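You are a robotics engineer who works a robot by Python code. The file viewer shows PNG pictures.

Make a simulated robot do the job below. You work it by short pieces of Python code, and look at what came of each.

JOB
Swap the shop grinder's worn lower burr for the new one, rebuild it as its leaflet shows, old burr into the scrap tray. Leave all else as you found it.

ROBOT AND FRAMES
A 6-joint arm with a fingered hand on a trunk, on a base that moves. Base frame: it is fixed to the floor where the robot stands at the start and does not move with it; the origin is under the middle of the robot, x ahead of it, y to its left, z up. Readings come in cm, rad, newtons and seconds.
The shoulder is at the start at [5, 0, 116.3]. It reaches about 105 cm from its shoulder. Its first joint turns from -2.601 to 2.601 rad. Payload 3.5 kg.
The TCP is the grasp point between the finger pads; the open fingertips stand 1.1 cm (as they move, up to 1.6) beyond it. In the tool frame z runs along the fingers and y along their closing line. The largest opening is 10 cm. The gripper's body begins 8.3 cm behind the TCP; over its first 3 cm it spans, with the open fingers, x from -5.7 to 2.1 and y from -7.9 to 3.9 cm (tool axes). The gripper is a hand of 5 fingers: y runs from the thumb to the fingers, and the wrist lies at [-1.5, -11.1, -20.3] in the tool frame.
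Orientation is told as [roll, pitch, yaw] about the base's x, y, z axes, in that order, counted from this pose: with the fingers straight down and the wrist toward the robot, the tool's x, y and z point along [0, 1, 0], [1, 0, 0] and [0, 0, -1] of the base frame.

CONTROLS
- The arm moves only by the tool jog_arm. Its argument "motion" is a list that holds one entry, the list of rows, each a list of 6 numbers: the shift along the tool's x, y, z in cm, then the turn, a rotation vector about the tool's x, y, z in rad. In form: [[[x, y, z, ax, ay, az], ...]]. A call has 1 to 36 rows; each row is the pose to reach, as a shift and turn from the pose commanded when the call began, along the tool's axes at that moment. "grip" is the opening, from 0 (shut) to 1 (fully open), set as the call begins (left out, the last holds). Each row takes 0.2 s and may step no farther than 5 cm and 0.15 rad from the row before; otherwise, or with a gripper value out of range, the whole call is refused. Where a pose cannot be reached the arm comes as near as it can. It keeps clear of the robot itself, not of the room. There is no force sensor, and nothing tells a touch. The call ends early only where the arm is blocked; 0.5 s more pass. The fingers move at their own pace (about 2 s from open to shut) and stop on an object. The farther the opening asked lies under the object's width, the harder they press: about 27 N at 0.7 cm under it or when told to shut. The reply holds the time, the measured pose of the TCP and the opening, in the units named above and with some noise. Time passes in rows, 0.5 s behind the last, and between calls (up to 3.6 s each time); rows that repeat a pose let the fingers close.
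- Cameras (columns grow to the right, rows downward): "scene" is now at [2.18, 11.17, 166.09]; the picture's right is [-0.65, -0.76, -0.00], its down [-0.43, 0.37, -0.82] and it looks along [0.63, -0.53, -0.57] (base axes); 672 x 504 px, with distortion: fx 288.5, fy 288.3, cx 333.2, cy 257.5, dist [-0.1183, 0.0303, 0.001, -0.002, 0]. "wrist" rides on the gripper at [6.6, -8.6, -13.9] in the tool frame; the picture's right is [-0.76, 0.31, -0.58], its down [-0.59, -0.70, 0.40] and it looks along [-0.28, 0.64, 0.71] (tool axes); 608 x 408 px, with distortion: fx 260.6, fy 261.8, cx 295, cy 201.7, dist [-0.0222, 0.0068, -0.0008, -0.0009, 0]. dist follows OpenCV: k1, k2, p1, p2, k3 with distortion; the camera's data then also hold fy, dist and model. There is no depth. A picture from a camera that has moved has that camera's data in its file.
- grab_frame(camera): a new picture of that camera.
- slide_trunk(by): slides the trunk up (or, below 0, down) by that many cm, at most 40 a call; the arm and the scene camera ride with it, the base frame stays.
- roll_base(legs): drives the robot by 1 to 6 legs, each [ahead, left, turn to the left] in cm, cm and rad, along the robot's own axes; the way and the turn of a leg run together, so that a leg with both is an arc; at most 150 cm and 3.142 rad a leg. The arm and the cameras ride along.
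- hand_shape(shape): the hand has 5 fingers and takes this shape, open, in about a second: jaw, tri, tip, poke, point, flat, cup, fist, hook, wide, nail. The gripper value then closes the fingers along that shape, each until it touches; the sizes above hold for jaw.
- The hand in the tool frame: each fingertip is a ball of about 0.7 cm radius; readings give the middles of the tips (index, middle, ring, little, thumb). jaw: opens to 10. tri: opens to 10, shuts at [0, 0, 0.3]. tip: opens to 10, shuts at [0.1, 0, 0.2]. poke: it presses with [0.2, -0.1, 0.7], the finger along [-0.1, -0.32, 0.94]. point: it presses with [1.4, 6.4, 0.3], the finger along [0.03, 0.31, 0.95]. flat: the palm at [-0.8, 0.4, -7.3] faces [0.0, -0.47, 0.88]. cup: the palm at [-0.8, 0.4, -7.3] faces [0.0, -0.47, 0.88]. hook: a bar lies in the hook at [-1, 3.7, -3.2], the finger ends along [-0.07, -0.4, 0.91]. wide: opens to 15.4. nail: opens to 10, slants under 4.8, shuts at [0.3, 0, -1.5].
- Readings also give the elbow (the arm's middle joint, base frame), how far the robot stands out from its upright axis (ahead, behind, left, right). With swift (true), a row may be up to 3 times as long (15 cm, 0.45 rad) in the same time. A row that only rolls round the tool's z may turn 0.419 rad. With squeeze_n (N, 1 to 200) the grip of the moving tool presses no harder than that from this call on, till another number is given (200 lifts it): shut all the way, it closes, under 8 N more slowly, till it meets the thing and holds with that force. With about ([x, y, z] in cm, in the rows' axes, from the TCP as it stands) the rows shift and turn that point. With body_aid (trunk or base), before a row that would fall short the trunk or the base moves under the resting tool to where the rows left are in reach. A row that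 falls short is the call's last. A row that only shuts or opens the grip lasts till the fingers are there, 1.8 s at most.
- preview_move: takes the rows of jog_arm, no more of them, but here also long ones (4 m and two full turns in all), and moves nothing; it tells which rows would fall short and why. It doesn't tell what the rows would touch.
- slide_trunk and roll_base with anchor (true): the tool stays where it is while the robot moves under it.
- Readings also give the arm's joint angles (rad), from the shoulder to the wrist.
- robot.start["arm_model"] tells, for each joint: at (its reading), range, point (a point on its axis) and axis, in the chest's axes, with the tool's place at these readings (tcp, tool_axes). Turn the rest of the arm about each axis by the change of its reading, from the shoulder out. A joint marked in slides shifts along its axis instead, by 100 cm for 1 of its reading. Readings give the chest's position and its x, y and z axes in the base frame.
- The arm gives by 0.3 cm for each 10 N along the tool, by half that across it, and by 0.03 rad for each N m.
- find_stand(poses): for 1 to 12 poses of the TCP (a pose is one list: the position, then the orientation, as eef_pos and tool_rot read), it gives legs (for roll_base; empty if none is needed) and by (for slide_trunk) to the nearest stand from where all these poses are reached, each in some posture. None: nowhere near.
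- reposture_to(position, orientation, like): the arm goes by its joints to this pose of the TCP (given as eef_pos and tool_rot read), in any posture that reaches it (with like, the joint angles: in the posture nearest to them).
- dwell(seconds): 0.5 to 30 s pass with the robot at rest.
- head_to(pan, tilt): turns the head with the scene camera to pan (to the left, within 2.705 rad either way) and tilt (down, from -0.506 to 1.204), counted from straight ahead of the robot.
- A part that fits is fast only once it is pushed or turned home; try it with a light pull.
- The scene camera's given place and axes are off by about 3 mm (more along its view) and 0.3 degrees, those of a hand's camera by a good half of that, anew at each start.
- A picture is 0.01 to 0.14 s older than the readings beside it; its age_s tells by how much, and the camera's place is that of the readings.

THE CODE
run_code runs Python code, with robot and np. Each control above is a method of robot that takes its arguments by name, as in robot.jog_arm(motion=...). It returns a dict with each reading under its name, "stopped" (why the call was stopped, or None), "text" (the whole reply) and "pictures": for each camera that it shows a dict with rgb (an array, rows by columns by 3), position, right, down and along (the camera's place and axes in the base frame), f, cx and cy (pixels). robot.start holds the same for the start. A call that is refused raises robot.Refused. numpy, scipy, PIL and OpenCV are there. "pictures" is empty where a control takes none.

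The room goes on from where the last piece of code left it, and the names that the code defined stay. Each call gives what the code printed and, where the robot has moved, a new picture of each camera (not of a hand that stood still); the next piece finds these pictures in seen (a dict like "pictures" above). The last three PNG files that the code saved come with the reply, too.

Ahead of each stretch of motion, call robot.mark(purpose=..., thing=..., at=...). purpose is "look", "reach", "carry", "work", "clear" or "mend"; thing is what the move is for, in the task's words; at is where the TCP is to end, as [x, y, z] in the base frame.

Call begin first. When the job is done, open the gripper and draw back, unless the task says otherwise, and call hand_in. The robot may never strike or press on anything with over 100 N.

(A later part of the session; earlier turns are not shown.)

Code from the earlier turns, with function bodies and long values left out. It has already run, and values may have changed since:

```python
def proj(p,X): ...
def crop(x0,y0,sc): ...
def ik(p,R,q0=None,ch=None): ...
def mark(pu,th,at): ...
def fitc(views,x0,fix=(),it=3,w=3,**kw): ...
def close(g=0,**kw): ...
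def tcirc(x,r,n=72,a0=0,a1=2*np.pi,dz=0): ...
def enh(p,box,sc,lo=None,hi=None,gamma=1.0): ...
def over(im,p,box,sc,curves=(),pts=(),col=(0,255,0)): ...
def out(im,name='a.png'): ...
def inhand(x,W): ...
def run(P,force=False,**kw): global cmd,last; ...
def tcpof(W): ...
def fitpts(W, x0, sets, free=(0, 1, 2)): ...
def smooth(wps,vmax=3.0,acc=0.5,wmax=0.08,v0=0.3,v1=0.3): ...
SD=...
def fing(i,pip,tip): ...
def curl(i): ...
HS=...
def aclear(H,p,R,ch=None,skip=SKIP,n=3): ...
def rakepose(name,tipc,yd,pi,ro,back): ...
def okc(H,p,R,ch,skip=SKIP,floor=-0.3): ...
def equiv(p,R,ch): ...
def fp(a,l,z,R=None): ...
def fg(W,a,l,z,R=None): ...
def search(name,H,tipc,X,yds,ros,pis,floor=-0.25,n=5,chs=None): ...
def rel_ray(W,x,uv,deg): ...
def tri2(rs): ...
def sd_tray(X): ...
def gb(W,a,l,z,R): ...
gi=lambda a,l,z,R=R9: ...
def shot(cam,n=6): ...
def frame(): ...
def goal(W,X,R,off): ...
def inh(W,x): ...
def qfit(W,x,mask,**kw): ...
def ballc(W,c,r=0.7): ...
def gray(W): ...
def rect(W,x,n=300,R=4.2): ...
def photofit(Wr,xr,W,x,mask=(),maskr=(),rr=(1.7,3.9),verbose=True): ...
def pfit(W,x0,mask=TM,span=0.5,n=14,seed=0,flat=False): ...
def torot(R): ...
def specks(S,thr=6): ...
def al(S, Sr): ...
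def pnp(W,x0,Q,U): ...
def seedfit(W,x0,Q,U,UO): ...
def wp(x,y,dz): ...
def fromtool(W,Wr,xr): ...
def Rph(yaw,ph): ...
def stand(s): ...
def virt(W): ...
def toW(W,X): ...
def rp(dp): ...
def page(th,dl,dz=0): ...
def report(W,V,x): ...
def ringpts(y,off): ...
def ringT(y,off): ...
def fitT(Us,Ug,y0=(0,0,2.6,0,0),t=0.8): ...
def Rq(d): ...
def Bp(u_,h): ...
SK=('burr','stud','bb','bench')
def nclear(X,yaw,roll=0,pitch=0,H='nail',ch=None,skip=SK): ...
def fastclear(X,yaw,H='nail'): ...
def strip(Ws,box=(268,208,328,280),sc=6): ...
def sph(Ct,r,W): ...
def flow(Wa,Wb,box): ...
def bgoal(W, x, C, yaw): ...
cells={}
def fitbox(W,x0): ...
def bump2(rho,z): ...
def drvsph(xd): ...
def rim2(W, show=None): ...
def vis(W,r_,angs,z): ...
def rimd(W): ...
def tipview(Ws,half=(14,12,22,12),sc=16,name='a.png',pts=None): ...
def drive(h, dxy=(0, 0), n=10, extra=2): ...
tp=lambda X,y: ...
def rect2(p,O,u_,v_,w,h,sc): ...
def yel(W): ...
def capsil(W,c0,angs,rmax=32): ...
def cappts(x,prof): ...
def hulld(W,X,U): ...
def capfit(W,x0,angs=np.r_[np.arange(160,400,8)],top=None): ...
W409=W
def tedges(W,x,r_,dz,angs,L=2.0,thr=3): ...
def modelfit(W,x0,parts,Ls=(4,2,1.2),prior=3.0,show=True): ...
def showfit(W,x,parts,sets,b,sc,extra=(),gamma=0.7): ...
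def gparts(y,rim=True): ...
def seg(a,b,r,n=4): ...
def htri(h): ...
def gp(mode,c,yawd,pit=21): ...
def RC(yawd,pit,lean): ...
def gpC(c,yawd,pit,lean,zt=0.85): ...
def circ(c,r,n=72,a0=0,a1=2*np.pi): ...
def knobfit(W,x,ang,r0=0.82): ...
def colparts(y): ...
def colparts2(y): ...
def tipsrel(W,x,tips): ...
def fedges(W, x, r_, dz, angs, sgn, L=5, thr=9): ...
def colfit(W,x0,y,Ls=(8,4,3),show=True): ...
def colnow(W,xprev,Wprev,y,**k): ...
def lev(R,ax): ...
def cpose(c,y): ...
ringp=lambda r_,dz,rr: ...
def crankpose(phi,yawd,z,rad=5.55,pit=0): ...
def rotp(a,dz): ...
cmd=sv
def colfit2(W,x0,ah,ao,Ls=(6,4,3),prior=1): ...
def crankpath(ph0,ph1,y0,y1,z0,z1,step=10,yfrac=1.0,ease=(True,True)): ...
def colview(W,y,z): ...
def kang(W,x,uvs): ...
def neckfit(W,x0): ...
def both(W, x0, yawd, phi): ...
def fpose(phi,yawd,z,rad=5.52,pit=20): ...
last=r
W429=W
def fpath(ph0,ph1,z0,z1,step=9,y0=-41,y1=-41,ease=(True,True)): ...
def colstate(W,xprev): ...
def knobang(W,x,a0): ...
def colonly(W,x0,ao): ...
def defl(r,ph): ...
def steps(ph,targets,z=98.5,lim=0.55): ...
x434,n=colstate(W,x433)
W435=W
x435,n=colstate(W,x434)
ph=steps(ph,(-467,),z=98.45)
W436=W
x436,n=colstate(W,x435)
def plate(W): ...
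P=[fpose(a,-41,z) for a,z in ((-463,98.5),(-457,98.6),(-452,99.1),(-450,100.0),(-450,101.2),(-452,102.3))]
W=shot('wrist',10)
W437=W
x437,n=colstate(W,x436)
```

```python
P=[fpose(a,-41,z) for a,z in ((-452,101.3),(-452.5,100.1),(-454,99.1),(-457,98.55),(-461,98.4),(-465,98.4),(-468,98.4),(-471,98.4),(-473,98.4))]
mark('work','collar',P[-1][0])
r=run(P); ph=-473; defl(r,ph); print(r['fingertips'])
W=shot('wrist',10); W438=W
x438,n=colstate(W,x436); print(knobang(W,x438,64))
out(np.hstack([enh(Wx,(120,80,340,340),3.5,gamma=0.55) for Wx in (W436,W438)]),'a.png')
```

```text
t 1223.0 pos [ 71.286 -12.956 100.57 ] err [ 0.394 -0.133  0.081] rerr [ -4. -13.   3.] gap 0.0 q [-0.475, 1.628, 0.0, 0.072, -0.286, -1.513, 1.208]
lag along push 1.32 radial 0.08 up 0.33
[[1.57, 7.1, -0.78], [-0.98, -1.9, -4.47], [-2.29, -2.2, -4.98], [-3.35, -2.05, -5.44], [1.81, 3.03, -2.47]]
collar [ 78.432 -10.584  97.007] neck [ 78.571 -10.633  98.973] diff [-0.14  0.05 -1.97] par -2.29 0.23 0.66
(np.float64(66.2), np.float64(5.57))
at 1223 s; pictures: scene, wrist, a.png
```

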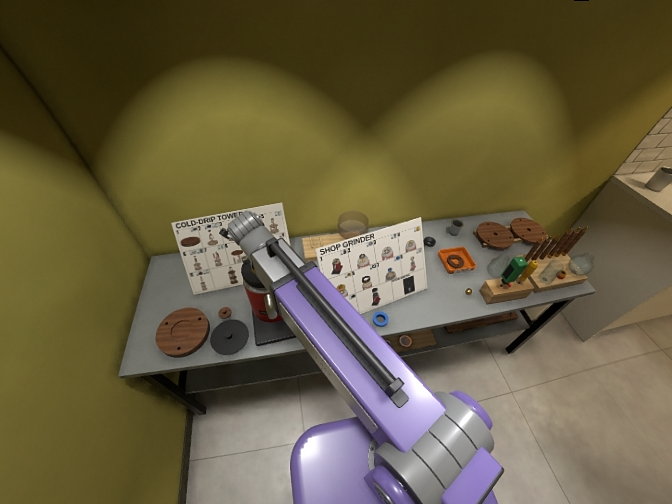

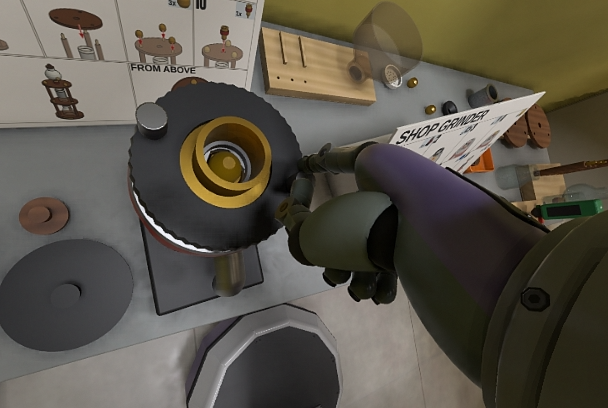

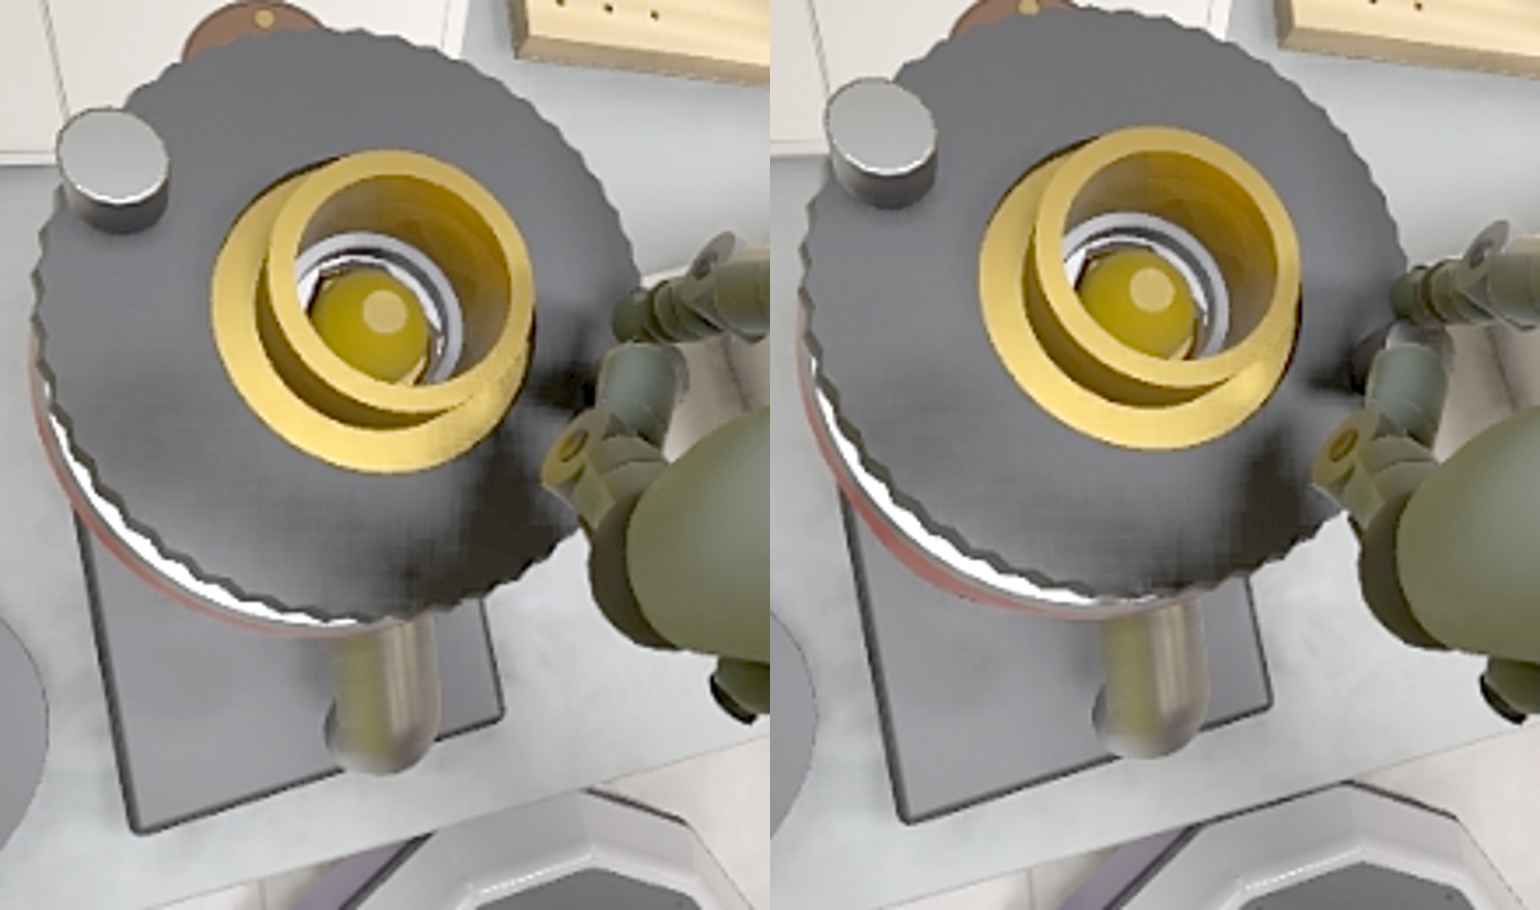

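```python
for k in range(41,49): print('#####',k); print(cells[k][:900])
rg=fitc([(W409,)],[65.8,-49.4,73.9,2.9],w=5); ri=fitc([(W409,)],[*rg[0][:3],1.75],fix=(2,),w=4); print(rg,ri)
for k_ in ('collar','post1','post2','carrier'): SD.pop(k_,None)
H=htri(4.3)
for y in (35,45,55,65,80):
    R=Rph(y,0); p=np.array([65.8,-49.4,74.0]); print(y,ik(p,R)[0].round(3),aclear(H,p,R,skip=SK+('ring',),n=2))
```

```text
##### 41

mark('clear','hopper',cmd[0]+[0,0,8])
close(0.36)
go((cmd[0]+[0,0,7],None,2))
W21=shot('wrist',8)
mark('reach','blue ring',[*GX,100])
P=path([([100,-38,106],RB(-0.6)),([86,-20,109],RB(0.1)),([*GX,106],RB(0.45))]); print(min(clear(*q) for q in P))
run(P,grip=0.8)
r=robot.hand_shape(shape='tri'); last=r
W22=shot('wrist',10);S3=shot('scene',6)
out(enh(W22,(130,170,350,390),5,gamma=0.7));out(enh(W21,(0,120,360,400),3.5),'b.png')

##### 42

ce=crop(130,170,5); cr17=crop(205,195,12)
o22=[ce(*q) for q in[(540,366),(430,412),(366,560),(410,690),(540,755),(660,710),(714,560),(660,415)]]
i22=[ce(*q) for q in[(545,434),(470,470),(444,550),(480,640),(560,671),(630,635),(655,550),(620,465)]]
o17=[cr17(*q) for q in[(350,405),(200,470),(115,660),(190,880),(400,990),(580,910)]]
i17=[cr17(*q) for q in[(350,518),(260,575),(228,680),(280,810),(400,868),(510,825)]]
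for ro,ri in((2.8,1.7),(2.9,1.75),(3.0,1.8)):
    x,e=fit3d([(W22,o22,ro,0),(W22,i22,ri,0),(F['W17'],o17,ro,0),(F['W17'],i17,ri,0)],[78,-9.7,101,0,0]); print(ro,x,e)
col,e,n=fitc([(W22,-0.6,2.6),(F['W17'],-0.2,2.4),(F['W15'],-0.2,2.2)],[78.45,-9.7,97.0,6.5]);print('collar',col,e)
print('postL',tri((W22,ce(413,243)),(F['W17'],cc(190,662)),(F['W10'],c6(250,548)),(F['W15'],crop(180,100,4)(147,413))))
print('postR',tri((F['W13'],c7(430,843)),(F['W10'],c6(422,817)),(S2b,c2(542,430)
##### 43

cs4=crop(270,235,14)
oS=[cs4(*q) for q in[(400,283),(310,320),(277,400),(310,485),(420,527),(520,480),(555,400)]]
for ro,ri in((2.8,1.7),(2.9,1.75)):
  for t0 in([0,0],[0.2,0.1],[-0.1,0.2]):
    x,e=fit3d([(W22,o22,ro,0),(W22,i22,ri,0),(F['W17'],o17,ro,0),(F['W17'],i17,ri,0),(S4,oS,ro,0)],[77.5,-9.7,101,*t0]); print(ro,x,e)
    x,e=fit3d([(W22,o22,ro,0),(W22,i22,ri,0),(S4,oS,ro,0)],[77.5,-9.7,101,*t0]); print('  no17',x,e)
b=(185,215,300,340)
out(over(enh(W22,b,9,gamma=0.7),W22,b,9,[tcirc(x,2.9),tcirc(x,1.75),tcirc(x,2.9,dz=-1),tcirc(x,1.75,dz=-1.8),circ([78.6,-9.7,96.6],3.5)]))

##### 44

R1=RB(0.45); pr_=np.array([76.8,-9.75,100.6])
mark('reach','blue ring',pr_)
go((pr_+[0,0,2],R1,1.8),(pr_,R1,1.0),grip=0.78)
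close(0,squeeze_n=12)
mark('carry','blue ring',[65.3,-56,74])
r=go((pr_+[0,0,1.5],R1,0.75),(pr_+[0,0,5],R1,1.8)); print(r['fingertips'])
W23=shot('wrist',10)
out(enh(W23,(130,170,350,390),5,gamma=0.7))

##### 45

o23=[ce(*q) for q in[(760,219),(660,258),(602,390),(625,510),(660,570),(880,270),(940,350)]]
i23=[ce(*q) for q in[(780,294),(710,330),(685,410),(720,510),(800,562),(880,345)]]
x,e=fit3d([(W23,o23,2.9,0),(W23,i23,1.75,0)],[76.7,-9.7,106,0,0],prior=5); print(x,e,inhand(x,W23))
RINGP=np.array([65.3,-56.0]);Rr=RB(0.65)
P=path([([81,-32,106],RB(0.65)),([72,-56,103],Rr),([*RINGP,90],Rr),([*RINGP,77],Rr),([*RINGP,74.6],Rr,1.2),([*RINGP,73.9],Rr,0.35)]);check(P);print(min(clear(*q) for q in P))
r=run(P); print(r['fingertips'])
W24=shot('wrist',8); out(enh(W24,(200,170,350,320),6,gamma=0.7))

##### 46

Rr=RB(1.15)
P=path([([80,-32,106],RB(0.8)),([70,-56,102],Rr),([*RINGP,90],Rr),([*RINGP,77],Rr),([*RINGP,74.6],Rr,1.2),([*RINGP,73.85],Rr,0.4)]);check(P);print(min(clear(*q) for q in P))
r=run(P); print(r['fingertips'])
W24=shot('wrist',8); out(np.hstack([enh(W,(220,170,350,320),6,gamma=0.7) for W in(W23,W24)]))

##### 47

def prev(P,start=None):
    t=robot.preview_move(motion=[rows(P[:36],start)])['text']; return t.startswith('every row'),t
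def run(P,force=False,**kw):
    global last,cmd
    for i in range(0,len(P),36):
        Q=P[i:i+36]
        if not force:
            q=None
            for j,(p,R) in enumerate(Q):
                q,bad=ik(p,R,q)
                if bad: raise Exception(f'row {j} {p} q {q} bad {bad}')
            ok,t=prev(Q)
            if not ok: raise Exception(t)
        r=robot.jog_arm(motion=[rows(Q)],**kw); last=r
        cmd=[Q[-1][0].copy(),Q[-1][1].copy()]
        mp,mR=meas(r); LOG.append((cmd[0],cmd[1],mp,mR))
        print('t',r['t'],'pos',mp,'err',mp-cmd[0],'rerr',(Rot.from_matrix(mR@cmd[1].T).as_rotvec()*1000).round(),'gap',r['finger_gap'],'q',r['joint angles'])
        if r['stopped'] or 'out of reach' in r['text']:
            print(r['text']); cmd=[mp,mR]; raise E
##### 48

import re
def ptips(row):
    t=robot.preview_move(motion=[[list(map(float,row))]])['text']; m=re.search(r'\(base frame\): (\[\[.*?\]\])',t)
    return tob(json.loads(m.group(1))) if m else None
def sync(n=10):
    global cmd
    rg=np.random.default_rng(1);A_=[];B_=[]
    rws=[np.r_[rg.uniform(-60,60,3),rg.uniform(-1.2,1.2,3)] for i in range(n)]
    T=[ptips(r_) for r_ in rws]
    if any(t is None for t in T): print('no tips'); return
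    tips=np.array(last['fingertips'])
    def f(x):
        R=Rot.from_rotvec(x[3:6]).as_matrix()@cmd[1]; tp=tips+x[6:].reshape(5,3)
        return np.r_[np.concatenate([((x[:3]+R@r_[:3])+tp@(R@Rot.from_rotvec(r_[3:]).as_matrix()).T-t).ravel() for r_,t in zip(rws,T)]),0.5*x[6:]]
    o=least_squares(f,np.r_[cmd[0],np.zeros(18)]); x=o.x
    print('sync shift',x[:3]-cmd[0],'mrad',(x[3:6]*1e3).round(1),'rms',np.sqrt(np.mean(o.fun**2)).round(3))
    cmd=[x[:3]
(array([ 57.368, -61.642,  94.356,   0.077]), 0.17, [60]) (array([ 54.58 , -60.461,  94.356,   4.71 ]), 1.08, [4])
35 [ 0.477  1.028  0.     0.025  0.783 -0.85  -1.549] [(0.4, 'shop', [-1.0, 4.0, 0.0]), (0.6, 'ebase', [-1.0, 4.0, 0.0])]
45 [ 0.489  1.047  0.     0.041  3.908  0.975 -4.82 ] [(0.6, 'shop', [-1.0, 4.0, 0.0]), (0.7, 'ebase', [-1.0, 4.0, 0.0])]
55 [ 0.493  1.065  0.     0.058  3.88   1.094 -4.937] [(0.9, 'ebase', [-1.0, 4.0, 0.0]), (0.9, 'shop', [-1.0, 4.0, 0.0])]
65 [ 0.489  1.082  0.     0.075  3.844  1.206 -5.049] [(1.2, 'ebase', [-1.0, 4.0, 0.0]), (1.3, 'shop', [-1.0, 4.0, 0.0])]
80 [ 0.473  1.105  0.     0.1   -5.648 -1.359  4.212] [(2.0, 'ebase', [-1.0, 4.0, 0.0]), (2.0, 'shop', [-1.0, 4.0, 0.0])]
at 1223 s; pictures: none, as the robot has not moved
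```

```python
rg=fitpts([(W409,[(60,95),(30,99),(12,114),(10,128),(25,148),(70,164),(100,158),(113,138),(105,116),(85,101)])],[65.8,-49.4,73.9,2.9],fix=(3,)); print(rg)
rg=fitc([(W409,)],rg[0],fix=(3,),w=2); print(rg)
RP_=np.array([65.75,-49.45]); Rr=Rph(66,0)
P0=[fpose(a,-41,z) for a,z in ((-467,98.45),(-460,98.6),(-455,99.3),(-454,100.6))]
sv=cmd; cmd=list(P0[-1])
P=P0+smooth([(P0[-1][0]+[0.3,-1,3],Rph(-38,20)),((75,-24,106),Rph(-12,20)),((74,-40,103),Rph(22,17)),((68.5,-49,92),Rph(52,8)),((*RP_,81.5),Rr)],vmax=3.8,acc=0.55,wmax=0.12,v0=1.3,v1=0.5)
cmd=sv; q=None; print(len(P))
for i,(p,R) in enumerate(P):
    q,bad=ik(p,R,q)
    if i%2==0 or bad or i==len(P)-1: print(i,p.round(1),q.round(2),bad,aclear(HS['point'],p,R,skip=SK,n=2))
print(aclear(HS['tri'],*P[-1],skip=SK))
```

```text
(array([ 65.582, -49.851,  73.968,   2.9  ]), 0.6)
(array([ 65.584, -49.609,  73.764,   2.9  ]), 0.17, [60])
26
0 [ 71.4 -13.  100.5] [-0.47  1.63  0.    0.07 -0.28 -1.52  1.2 ] [] [(2.3, 'rim', [1.0, 6.0, -0.0]), (5.4, 'body', [1.0, 6.0, -0.0])]
2 [ 72.6 -13.2 101.4] [-0.46  1.64  0.    0.08 -0.27 -1.53  1.19] [] [(3.2, 'rim', [1.0, 6.0, -0.0]), (6.2, 'body', [1.0, 6.0, -0.0])]
4 [ 72.8 -13.5 104.2] [-0.45  1.69  0.    0.09 -0.27 -1.57  1.15] [] [(6.0, 'rim', [1.0, 6.0, -0.0]), (9.0, 'body', [1.0, 6.0, -0.0])]
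6 [ 73.3 -15.4 105.8] [-0.41  1.72  0.    0.08 -0.25 -1.56  0.99] [] [(7.7, 'rim', [1.0, 6.0, -0.0]), (10.6, 'body', [1.0, 6.0, -0.0])]
8 [ 74.5 -20.1 106. ] [-0.31  1.73  0.    0.07 -0.19 -1.49  0.69] [] [(8.3, 'shop', [1.0, 6.0, -0.0]), (9.2, 'rim', [1.0, 6.0, -0.0])]
10 [ 75.  -25.9 105.9] [-0.19  1.73  0.    0.06 -0.1  -1.44  0.34] [] [(5.5, 'shop', [1.0, 6.0, -0.0]), (10.8, 'body', [1.0, 6.0, -0.0])]
12 [ 74.7 -32.6 105.1] [-0.04  1.72  0.    0.05  0.01 -1.39 -0.03] [] [(4.3, 'shop', [1.0, 6.0, -0.0]), (11.2, 'gus', [1.0, 6.0, -0.0])]
14 [ 74.2 -38.6 103.5] [ 0.09  1.68  0.    0.04  0.13 -1.37 -0.4 ] [] [(4.1, 'shop', [1.0, 6.0, -0.0]), (8.3, 'gus', [1.0, 6.0, -0.0])]
16 [ 72.8 -43.6 100.7] [ 0.22  1.63  0.    0.03  0.28 -1.34 -0.77] [] [(5.2, 'shop', [1.0, 6.0, -0.0]), (6.7, 'gus', [1.0, 6.0, -0.0])]
18 [ 70.1 -47.8  95.6] [ 0.35  1.52  0.    0.02  0.43 -1.32 -1.16] [] [(6.7, 'shop', [1.0, 6.0, -0.0]), (7.7, 'gus', [1.0, 6.0, -0.0])]
20 [ 67.8 -49.2  90. ] [ 0.42  1.39  0.    0.02  0.55 -1.31 -1.49] [] [(7.1, 'shop', [1.0, 6.0, -0.0]), (8.0, 'gus', [1.0, 6.0, -0.0])]
22 [ 66.5 -49.4  85.1] [ 0.47  1.28  0.    0.03  0.63 -1.31 -1.7 ] [] [(6.6, 'shop', [1.0, 6.0, -0.0]), (7.3, 'gus', [1.0, 6.0, -0.0])]
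24 [ 65.9 -49.4  82.2] [ 0.49  1.22  0.    0.04  0.66 -1.31 -1.81] [] [(6.1, 'shop', [1.0, 6.0, -0.0]), (6.8, 'gus', [1.0, 6.0, -0.0])]
25 [ 65.8 -49.4  81.5] [ 0.49  1.21  0.    0.05  0.67 -1.32 -1.84] [] [(6.0, 'shop', [1.0, 6.0, -0.0]), (6.6, 'gus', [1.0, 6.0, -0.0])]
[(4.2, 'shop', [-1.0, 6.0, 0.0]), (6.3, 'gus', [-1.0, 6.0, 0.0]), (6.8, 'ring', [-1.0, 6.0, 0.0])]
at 1223 s; pictures: none, as the robot has not moved
```

```python
mark('reach','blue ring',(*RP_,74))
r=run(P)
r=robot.hand_shape(shape='tri'); last=r; print(r['fingertips'],r['finger_gap'])
W=shot('wrist',8); W439=W; S=shot('scene',10); S222=S
rg=fitc([(W,)],[65.6,-49.6,73.85,2.9],fix=(3,),w=5); ri=fitc([(W,)],[*rg[0][:3],1.75],fix=(2,),w=3); print(rg,ri,tcpof(W)[0]-cmd[0])
u=proj(W,rg[0][:3]).astype(int); b=np.array((u[0]-70,u[1]-70,u[0]+70,u[1]+70))
out(over(enh(W,b,6,gamma=0.7),W,b,6,[circ(rg[0],2.9),circ(ri[0],ri[0][3])]),'a.png')
out(enh(S,(195,235,315,360),8,gamma=0.7),'b.png')
```

```text
t 1229.3 pos [ 65.732 -49.342  81.54 ] err [-0.018  0.108  0.04 ] rerr [1. 1. 6.] gap 9.31 q [0.487, 1.213, 0.0, 0.045, 0.67, -1.316, -1.833]
[[0.87, 5.55, -0.06], [-0.91, 4.77, 0.44], [-2.29, -1.75, -4.22], [-3.39, -1.85, -5.14], [0.27, -5.29, 0.45]] 9.74
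(array([ 65.594, -49.497,  73.679,   2.9  ]), 0.28, [60]) (array([ 65.604, -49.482,  73.679,   1.79 ]), 0.2, [60]) [-0.026  0.144  0.11 ]
at 1230 s; pictures: scene, wrist, a.png, b.png
```

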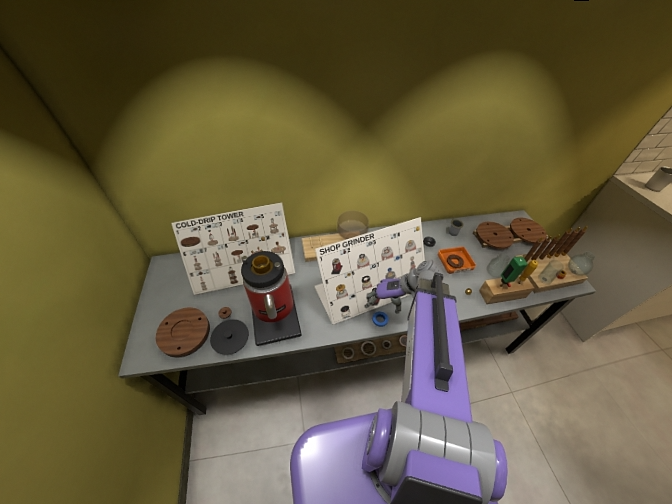

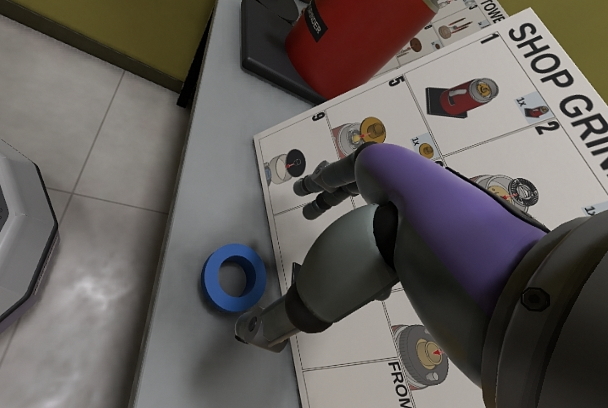

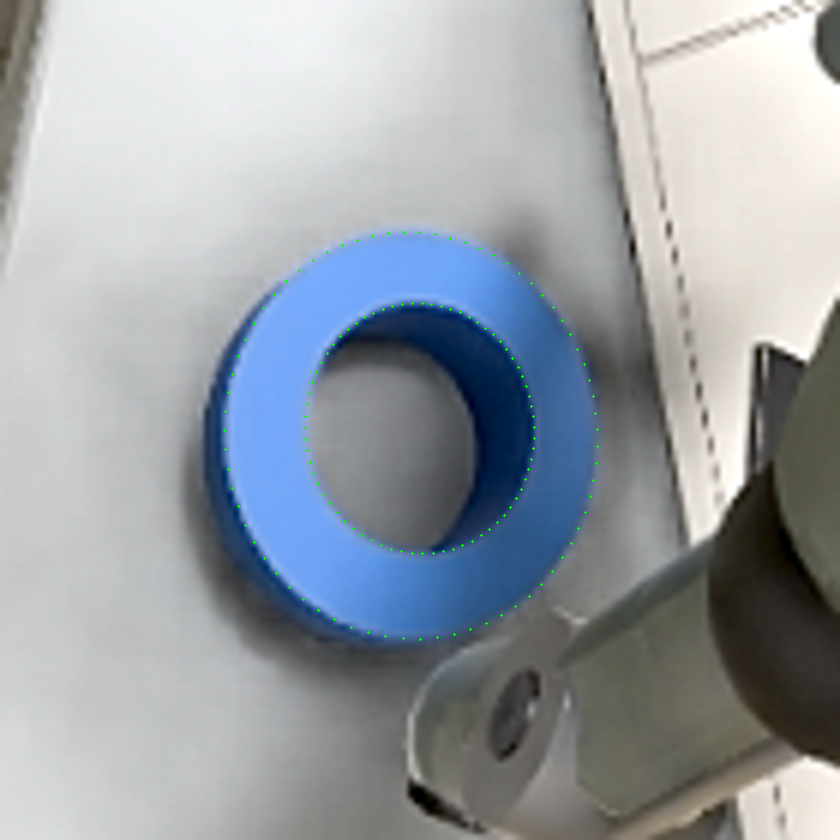

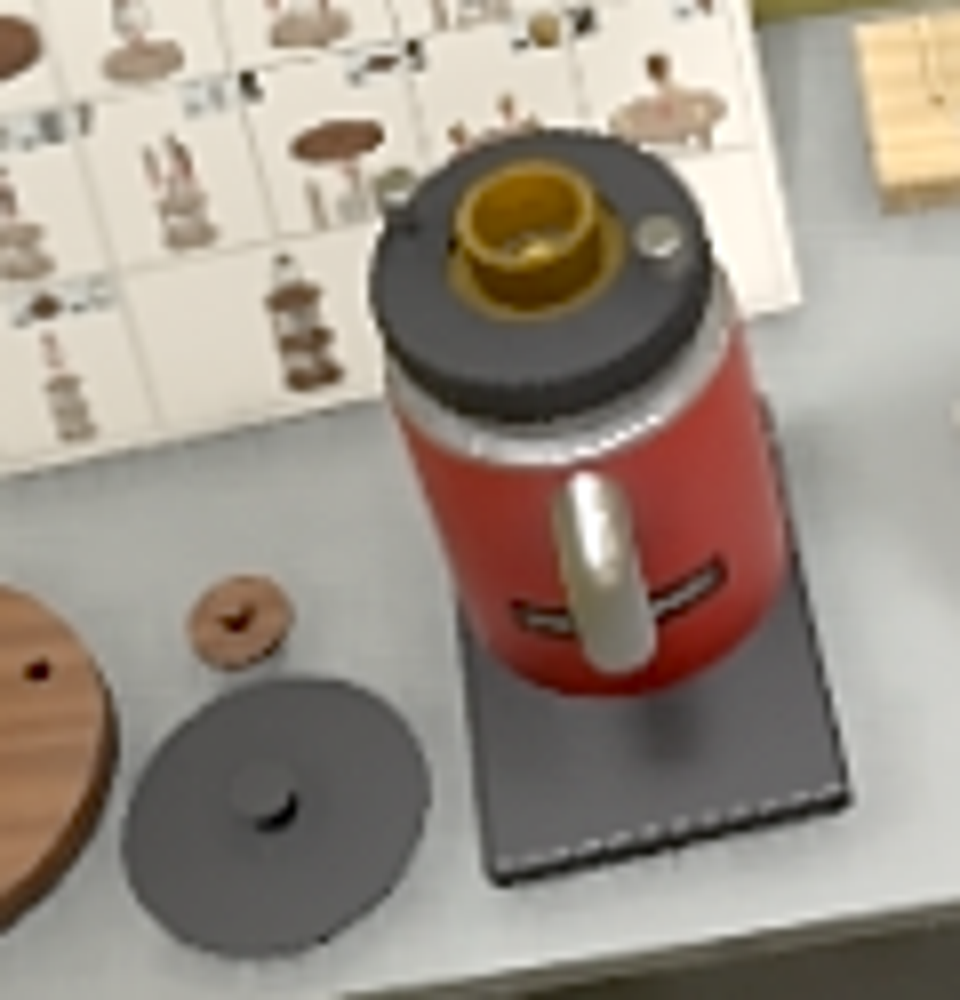

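```python
c=crop(b[0],b[1],6)
bb=fitpts([(W,[c(*q) for q in[(335,350),(380,338),(430,355),(465,400),(478,460),(465,515),(440,548)]])],[*ri[0][:2],72,ri[0][3]],fix=(0,1,3)); print('bore bottom',bb)
fb=fitpts([(W,[c(*q) for q in[(235,335),(210,390),(204,450),(225,530),(270,595),(340,638)]])],[*rg[0][:2],72.8,2.9],fix=(0,1,3)); print('flange bottom',fb)
top=rg[0][2]+0.1
pg,Rg=goal(W439,(rg[0][0],rg[0][1],top),Rr,(0.02,-0.15,0.0)); print(pg)
r=run(smooth([(pg+[0,0,3],Rg),(pg+[0,0,0.9],Rg)],vmax=1.7,acc=0.35,v0=0.5,v1=0.3),grip=0.76,squeeze_n=12)
W=shot('wrist',8); W440=W; pt,Rt=tcpof(W)
RGP=[(2.9,0,66+np.arange(20,170,6)),(1.79,0,66+np.arange(-20,200,8))]
x440,st=modelfit(W,np.r_[rg[0][:3],0,0],RGP,Ls=(4,2,1.2),prior=1000)
b=np.array((200,190,350,340))
out(showfit(W,x440,RGP,st,b,6),'a.png')
```

```text
bore bottom (array([ 65.604, -49.482,  71.737,   1.79 ]), 0.77)
flange bottom (array([ 65.594, -49.497,  72.842,   2.9  ]), 0.18)
[ 65.699 -49.511  73.67 ]
t 1232.0 pos [ 65.666 -49.435  74.54 ] err [-0.034  0.077 -0.03 ] rerr [-1.  3. -1.] gap 7.54 q [0.492, 1.093, 0.0, 0.073, 0.695, -1.223, -1.909]
fit [ 65.771 -49.51   73.781] [-0. -0.] rms 0.27 [24, 28] in hand [-0.   -0.04  0.83] [-0.    -0.002 -1.   ]
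at 1232 s; pictures: scene, wrist, a.png
```

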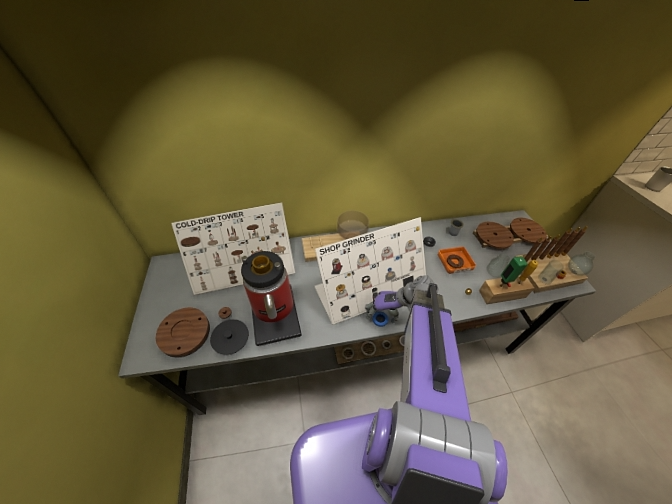

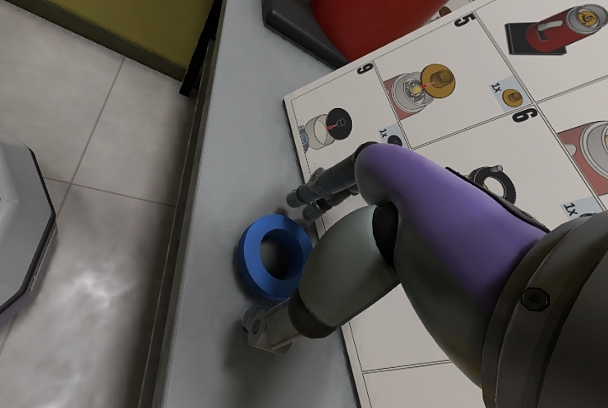

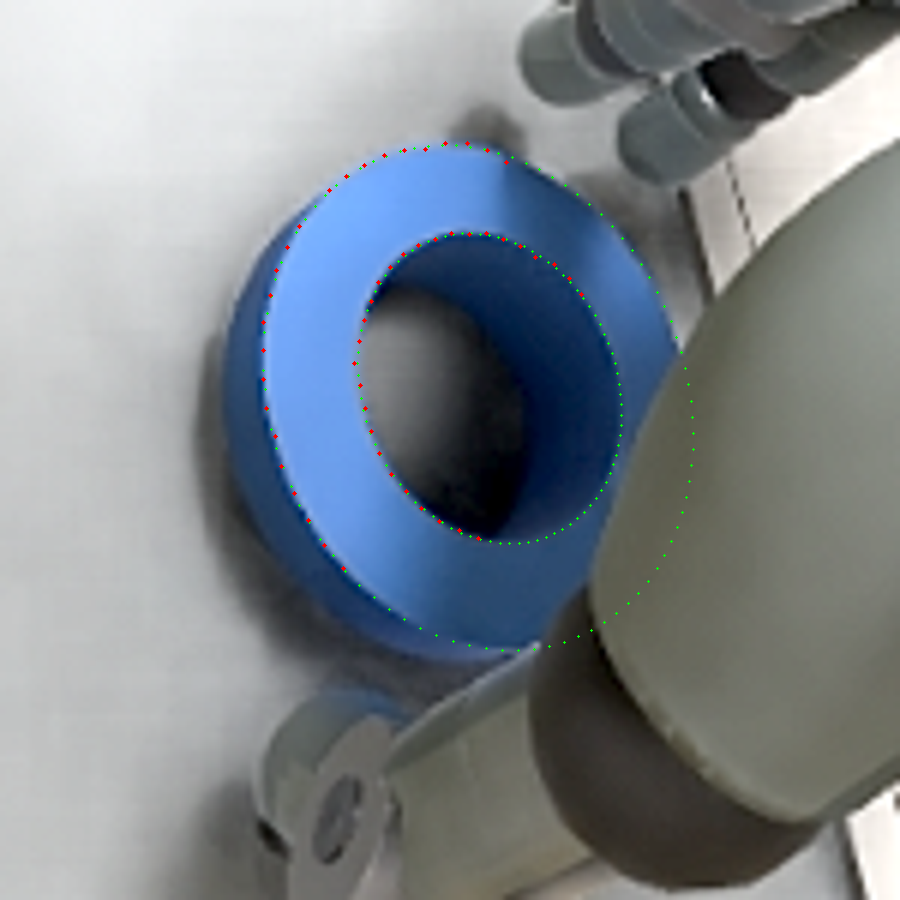

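```python
pg,Rg=goal(W440,x440[:3],Rr,(0.02,-0.12,0.02))
r=run([(pg+[0,0,z],Rg) for z in (0.55,0.25,0.05,0)])
r=close(0,squeeze_n=12)
mark('carry','blue ring',(78.5,-10.6,99.9))
r=run([(pg+[0,0,z],Rg) for z in (0.3,0.8,1.6,2.6)]); print(r['fingertips'])
W=shot('wrist',8); W441=W; pt,Rt=tcpof(W)
x441,st=modelfit(W,np.r_[pt+Rt@[0,-0.12,0.02],0,0],RGP,Ls=(4,2,1.2),prior=3)
out(showfit(W,x441,RGP,st,b,6),'a.png')
```

```text
t 1233.3 pos [ 65.751 -49.336  73.87 ] err [-0.004  0.109  0.107] rerr [3. 1. 3.] gap 7.54 q [0.49, 1.082, 0.0, 0.079, 0.703, -1.223, -1.923]
t 1235.0 pos [ 65.754 -49.346  73.88 ] err [-0.001  0.099  0.117] rerr [3. 1. 3.] gap 5.27 q [0.49, 1.082, 0.0, 0.079, 0.703, -1.223, -1.923]
tips [[0.93, 3.21, 0.46], [-0.87, 3.25, 0.4], [-2.41, -1.66, -4.29], [-3.34, -1.73, -5.11], [0.04, -3.55, 0.28]]
t 1236.5 pos [ 65.663 -49.425  76.47 ] err [-0.093  0.02   0.107] rerr [3. 1. 3.] gap 4.93 q [0.492, 1.124, 0.0, 0.066, 0.693, -1.257, -1.895]
[[0.83, 3.14, 0.36], [-0.89, 3.13, 0.44], [-2.31, -1.9, -5.53], [-3.16, -1.65, -6.22], [0.03, -3.45, 0.3]]
fit [ 65.517 -49.645  76.588] [0.5 0.6] rms 0.24 [23, 27] in hand [ 0.02 -0.14  0.14] [-0.01   0.002 -1.   ]
at 1237 s; pictures: scene, wrist, a.png
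```

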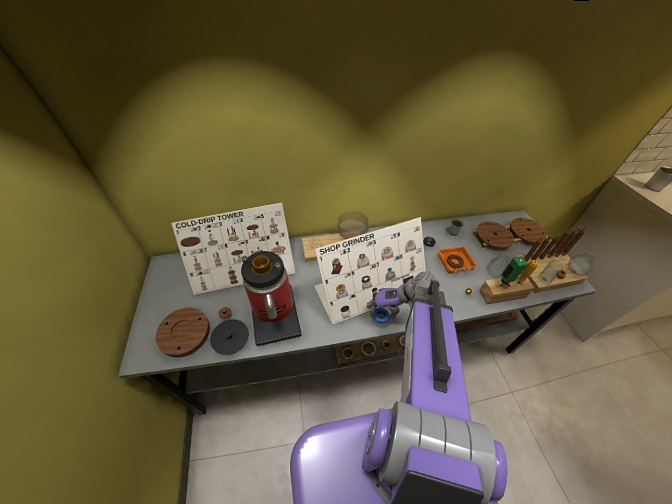

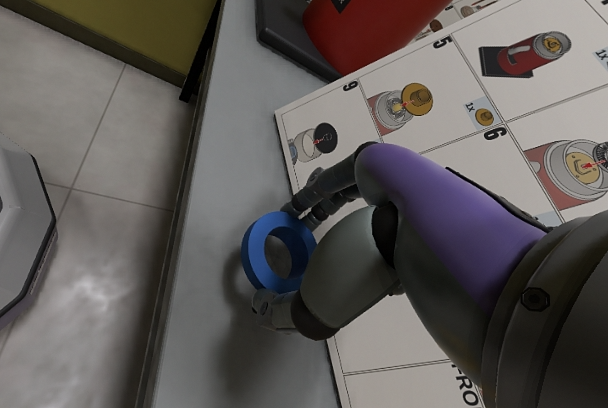

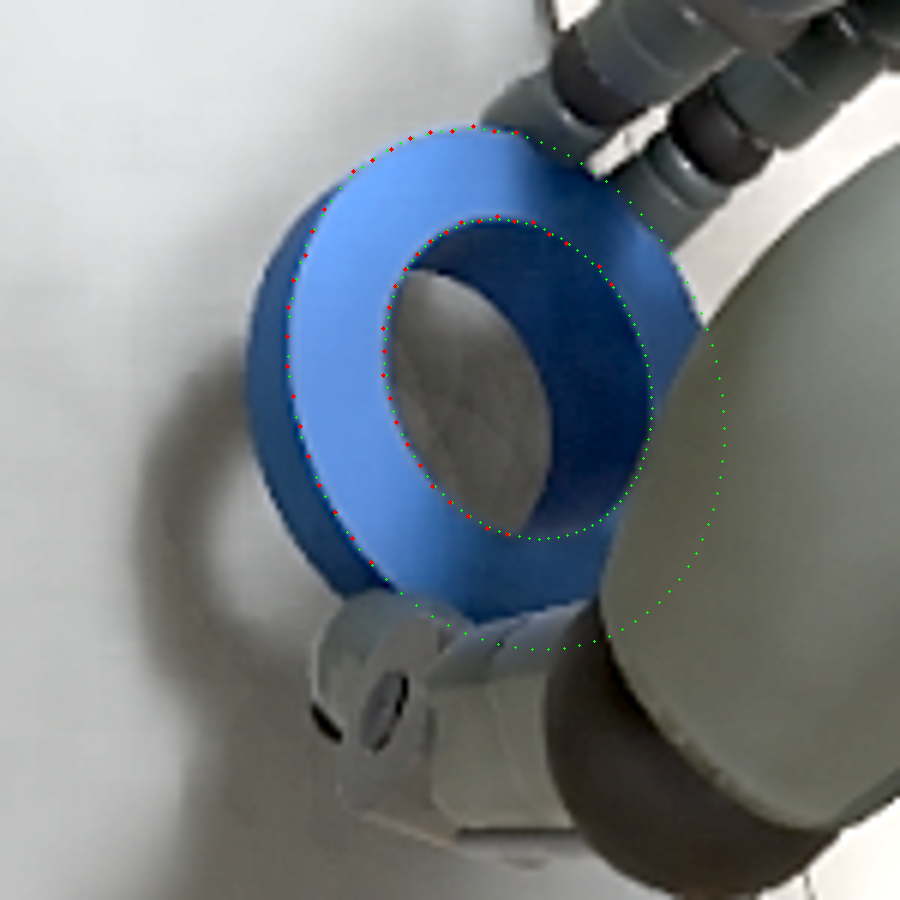

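```python
GC2=np.array([78.5,-10.62]); R5=Rph(5,0)
P=smooth([((66.3,-49.3,84),Rr),((70,-46,95),Rph(64,0)),((75.5,-36,103),Rph(52,0)),((78,-23,105),Rph(28,0)),((78.6,-13.5,104.6),Rph(8,0)),((78.6,-11.2,103.8),R5)],vmax=3.6,acc=0.45,wmax=0.11,v0=0.8,v1=0.35)
q=None; H=np.r_[htri(3.4),[[0,-0.14,0.0,2.9]]]; bads=0
for i,(p,R) in enumerate(P):
    q,bad=ik(p,R,q); cl=aclear(H,p,R,skip=SK+('ring',),n=1); bads+=len(bad)+(cl[0][0]<1.5)
    if i%3==0 or bad: print(i,p.round(1),q.round(2),bad,cl)
if not bads:
    r=run(P); print(r['fingertips'])
    W=shot('wrist',8); W442=W; pt,Rt=tcpof(W); o,ax=inhand(x441,W441)
    def rgp(y): return [(2.9,0,y+np.arange(20,170,6)),(1.79,0,y+np.arange(-20,200,8))]
    x442,st=modelfit(W,np.r_[pt+Rt@o,0,0],rgp(5),Ls=(4,2,1.2),prior=3)
    b=np.array((150,190,350,360))
    out(showfit(W,x442,rgp(5),st,b,6,[circ([*GC2,99.0],2.69)]),'a.png')
```

```text
0 [ 65.8 -49.4  77.4] [ 0.49  1.14  0.    0.06  0.69 -1.26 -1.89] [] [(3.5, 'shop', [-1.0, 3.0, 0.0])]
3 [ 66.2 -49.3  83.1] [ 0.48  1.24  0.    0.04  0.67 -1.34 -1.81] [] [(5.9, 'shop', [-1.0, 3.0, 0.0])]
6 [ 68.6 -47.4  92. ] [ 0.43  1.41  0.    0.03  0.65 -1.43 -1.64] [] [(7.9, 'shop', [-1.0, 3.0, 0.0])]
9 [ 72.9 -41.7  99.9] [ 0.3   1.57  0.    0.03  0.63 -1.4  -1.35] [] [(6.9, 'shop', [-1.0, 3.0, 0.0])]
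12 [ 76.4 -32.8 103.8] [ 0.1   1.64  0.    0.03  0.51 -1.24 -0.94] [] [(4.8, 'shop', [-1.0, 3.0, 0.0])]
15 [ 78.  -22.5 105. ] [-0.16  1.67  0.    0.03  0.2  -1.05 -0.34] [] [(6.4, 'shop', [0.0, -0.0, 0.0])]
18 [ 78.6 -15.5 104.8] [-0.34  1.66  0.    0.05 -0.1  -1.02  0.17] [] [(6.2, 'rim', [0.0, -0.0, 0.0])]
21 [ 78.6 -11.7 104. ] [-0.43  1.64  0.    0.06 -0.24 -1.04  0.41] [] [(6.3, 'rim', [0.0, -0.0, 0.0])]
t 1242.0 pos [ 78.575 -11.193 103.93 ] err [-0.025  0.007  0.13 ] rerr [-4.  2.  5.] gap 5.08 q [-0.438, 1.644, 0.0, 0.068, -0.251, -1.047, 0.424]
[[0.83, 3.1, 0.48], [-0.89, 3.13, 0.44], [-2.31, -1.9, -5.53], [-3.16, -1.65, -6.22], [-0.18, -3.45, 0.36]]
fit [ 78.563 -11.287 103.747] [-0.3  0.4] rms 0.17 [24, 25] in hand [-0.02 -0.11  0.22] [ 0.002  0.003 -1.   ]
at 1242 s; pictures: scene, wrist, a.png
```

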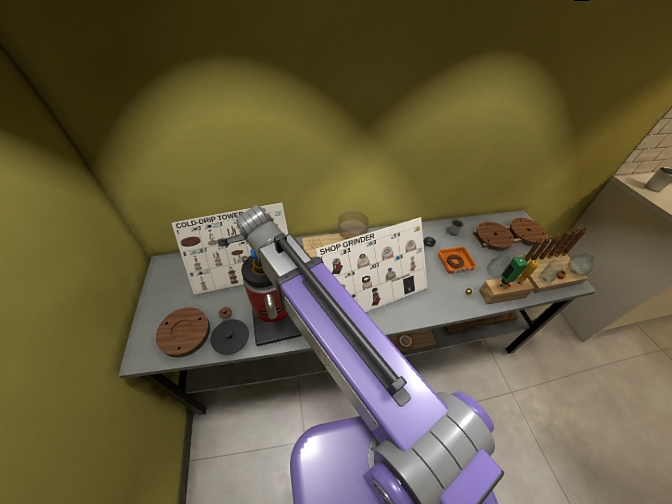

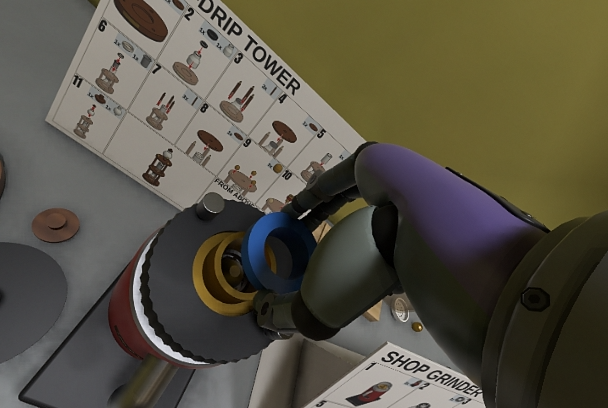

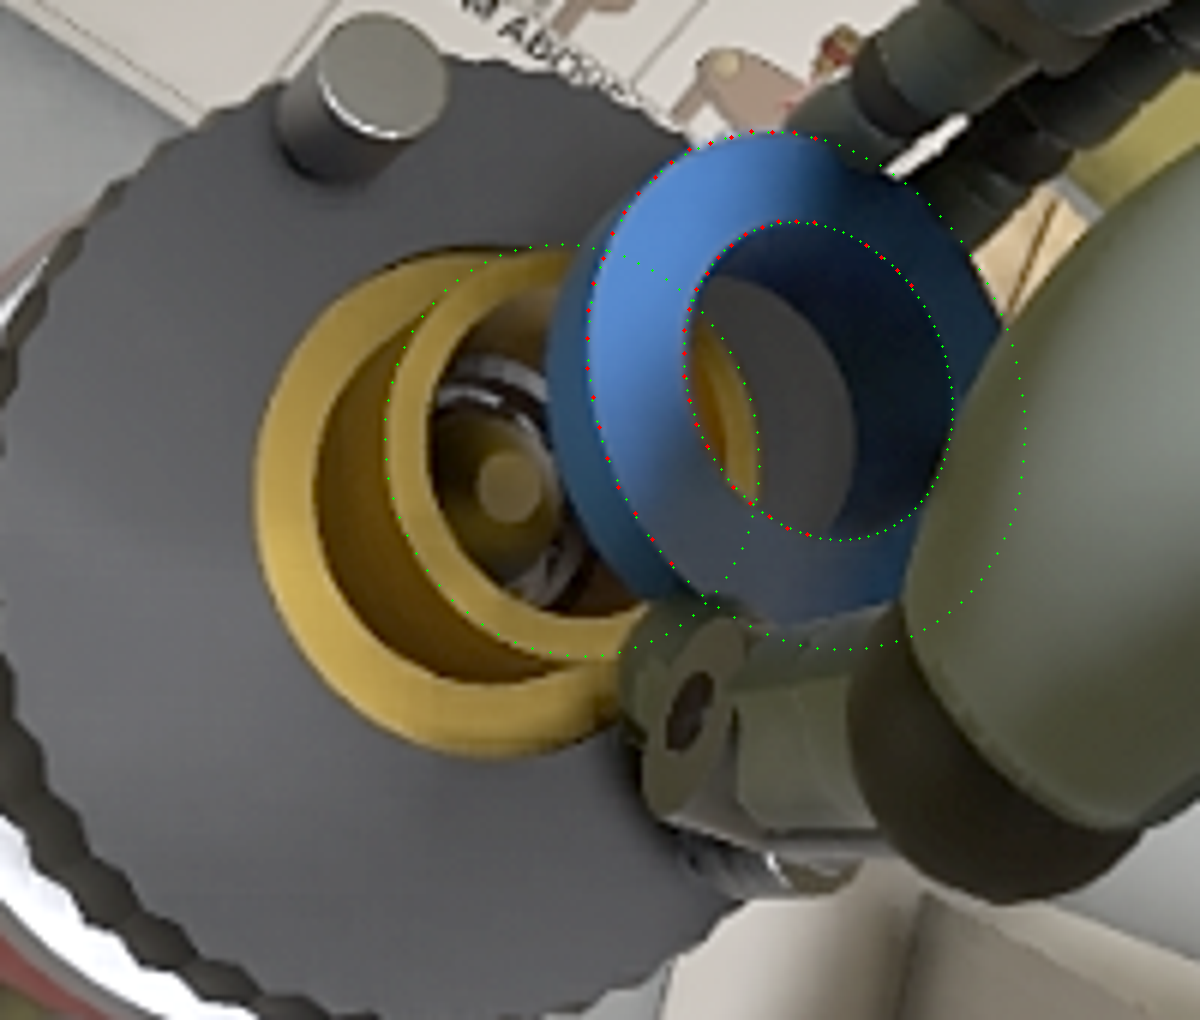

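```python
def nkp(y,lo=40,hi=190): return [(2.69,0,y+np.arange(lo+30,hi,6)),(2.18,0,y+np.arange(lo,hi,6)),(2.69,-2.79,y+np.arange(80,175,6))]
n442,sn=modelfit(W,[78.5,-10.62,99.0,0,0],nkp(5),Ls=(3,1.5,1.0),prior=1e4)
o,ax=inhand(x442,W442); Rn=lev(tcpof(W)[1],ax)
pg,Rg=goal(W442,n442[:3]+[0,0,2.25],Rn,o); print(pg-cmd[0])
r=run(smooth([(pg+[0,-0.1,1.0],Rg),(pg,Rg)],vmax=0.9,acc=0.25,v0=0.3,v1=0.2))
W=shot('wrist',10); W443=W; pt,Rt=tcpof(W)
x443,st=modelfit(W,np.r_[pt+Rt@o,0,0],rgp(5),Ls=(3,1.5,1.0),prior=3)
NP=[(2.69,0,5+np.arange(85,185,5)),(2.69,-2.79,5+np.arange(75,178,5)),(2.18,0,5+np.arange(105,160,5))]
n443,sn=modelfit(W,n442,NP,Ls=(3,1.5,1.0),prior=1e4); print(x443[:3]-n443[:3])
b=np.array((190,200,330,340))
out(showfit(W,n443,NP,sn+st,b,8,[tcirc(x443,2.9)]),'a.png')
```

```text
fit [ 78.523 -10.706  98.81 ] [-0. -0.] rms 0.22 [20, 25, 16] in hand [ 0.58 -0.08  5.15] [-0.003 -0.004 -1.   ]
[-0.042  0.58  -2.686]
t 1243.4 pos [ 78.596 -10.592 101.15 ] err [0.038 0.028 0.036] rerr [-3.  0.  3.] gap 5.08 q [-0.447, 1.592, 0.0, 0.066, -0.267, -0.988, 0.454]
fit [ 78.411 -10.652 101.096] [ 0.  -0.1] rms 0.19 [24, 28] in hand [ 0.01 -0.14  0.21] [ 0.003  0.002 -1.   ]
fit [ 78.459 -10.654  99.045] [ 0. -0.] rms 0.19 [18, 21, 0] in hand [ 0.   -0.1   2.26] [ 0.003  0.004 -1.   ]
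[-0.047  0.003  2.052]
at 1243 s; pictures: scene, wrist, a.png
```

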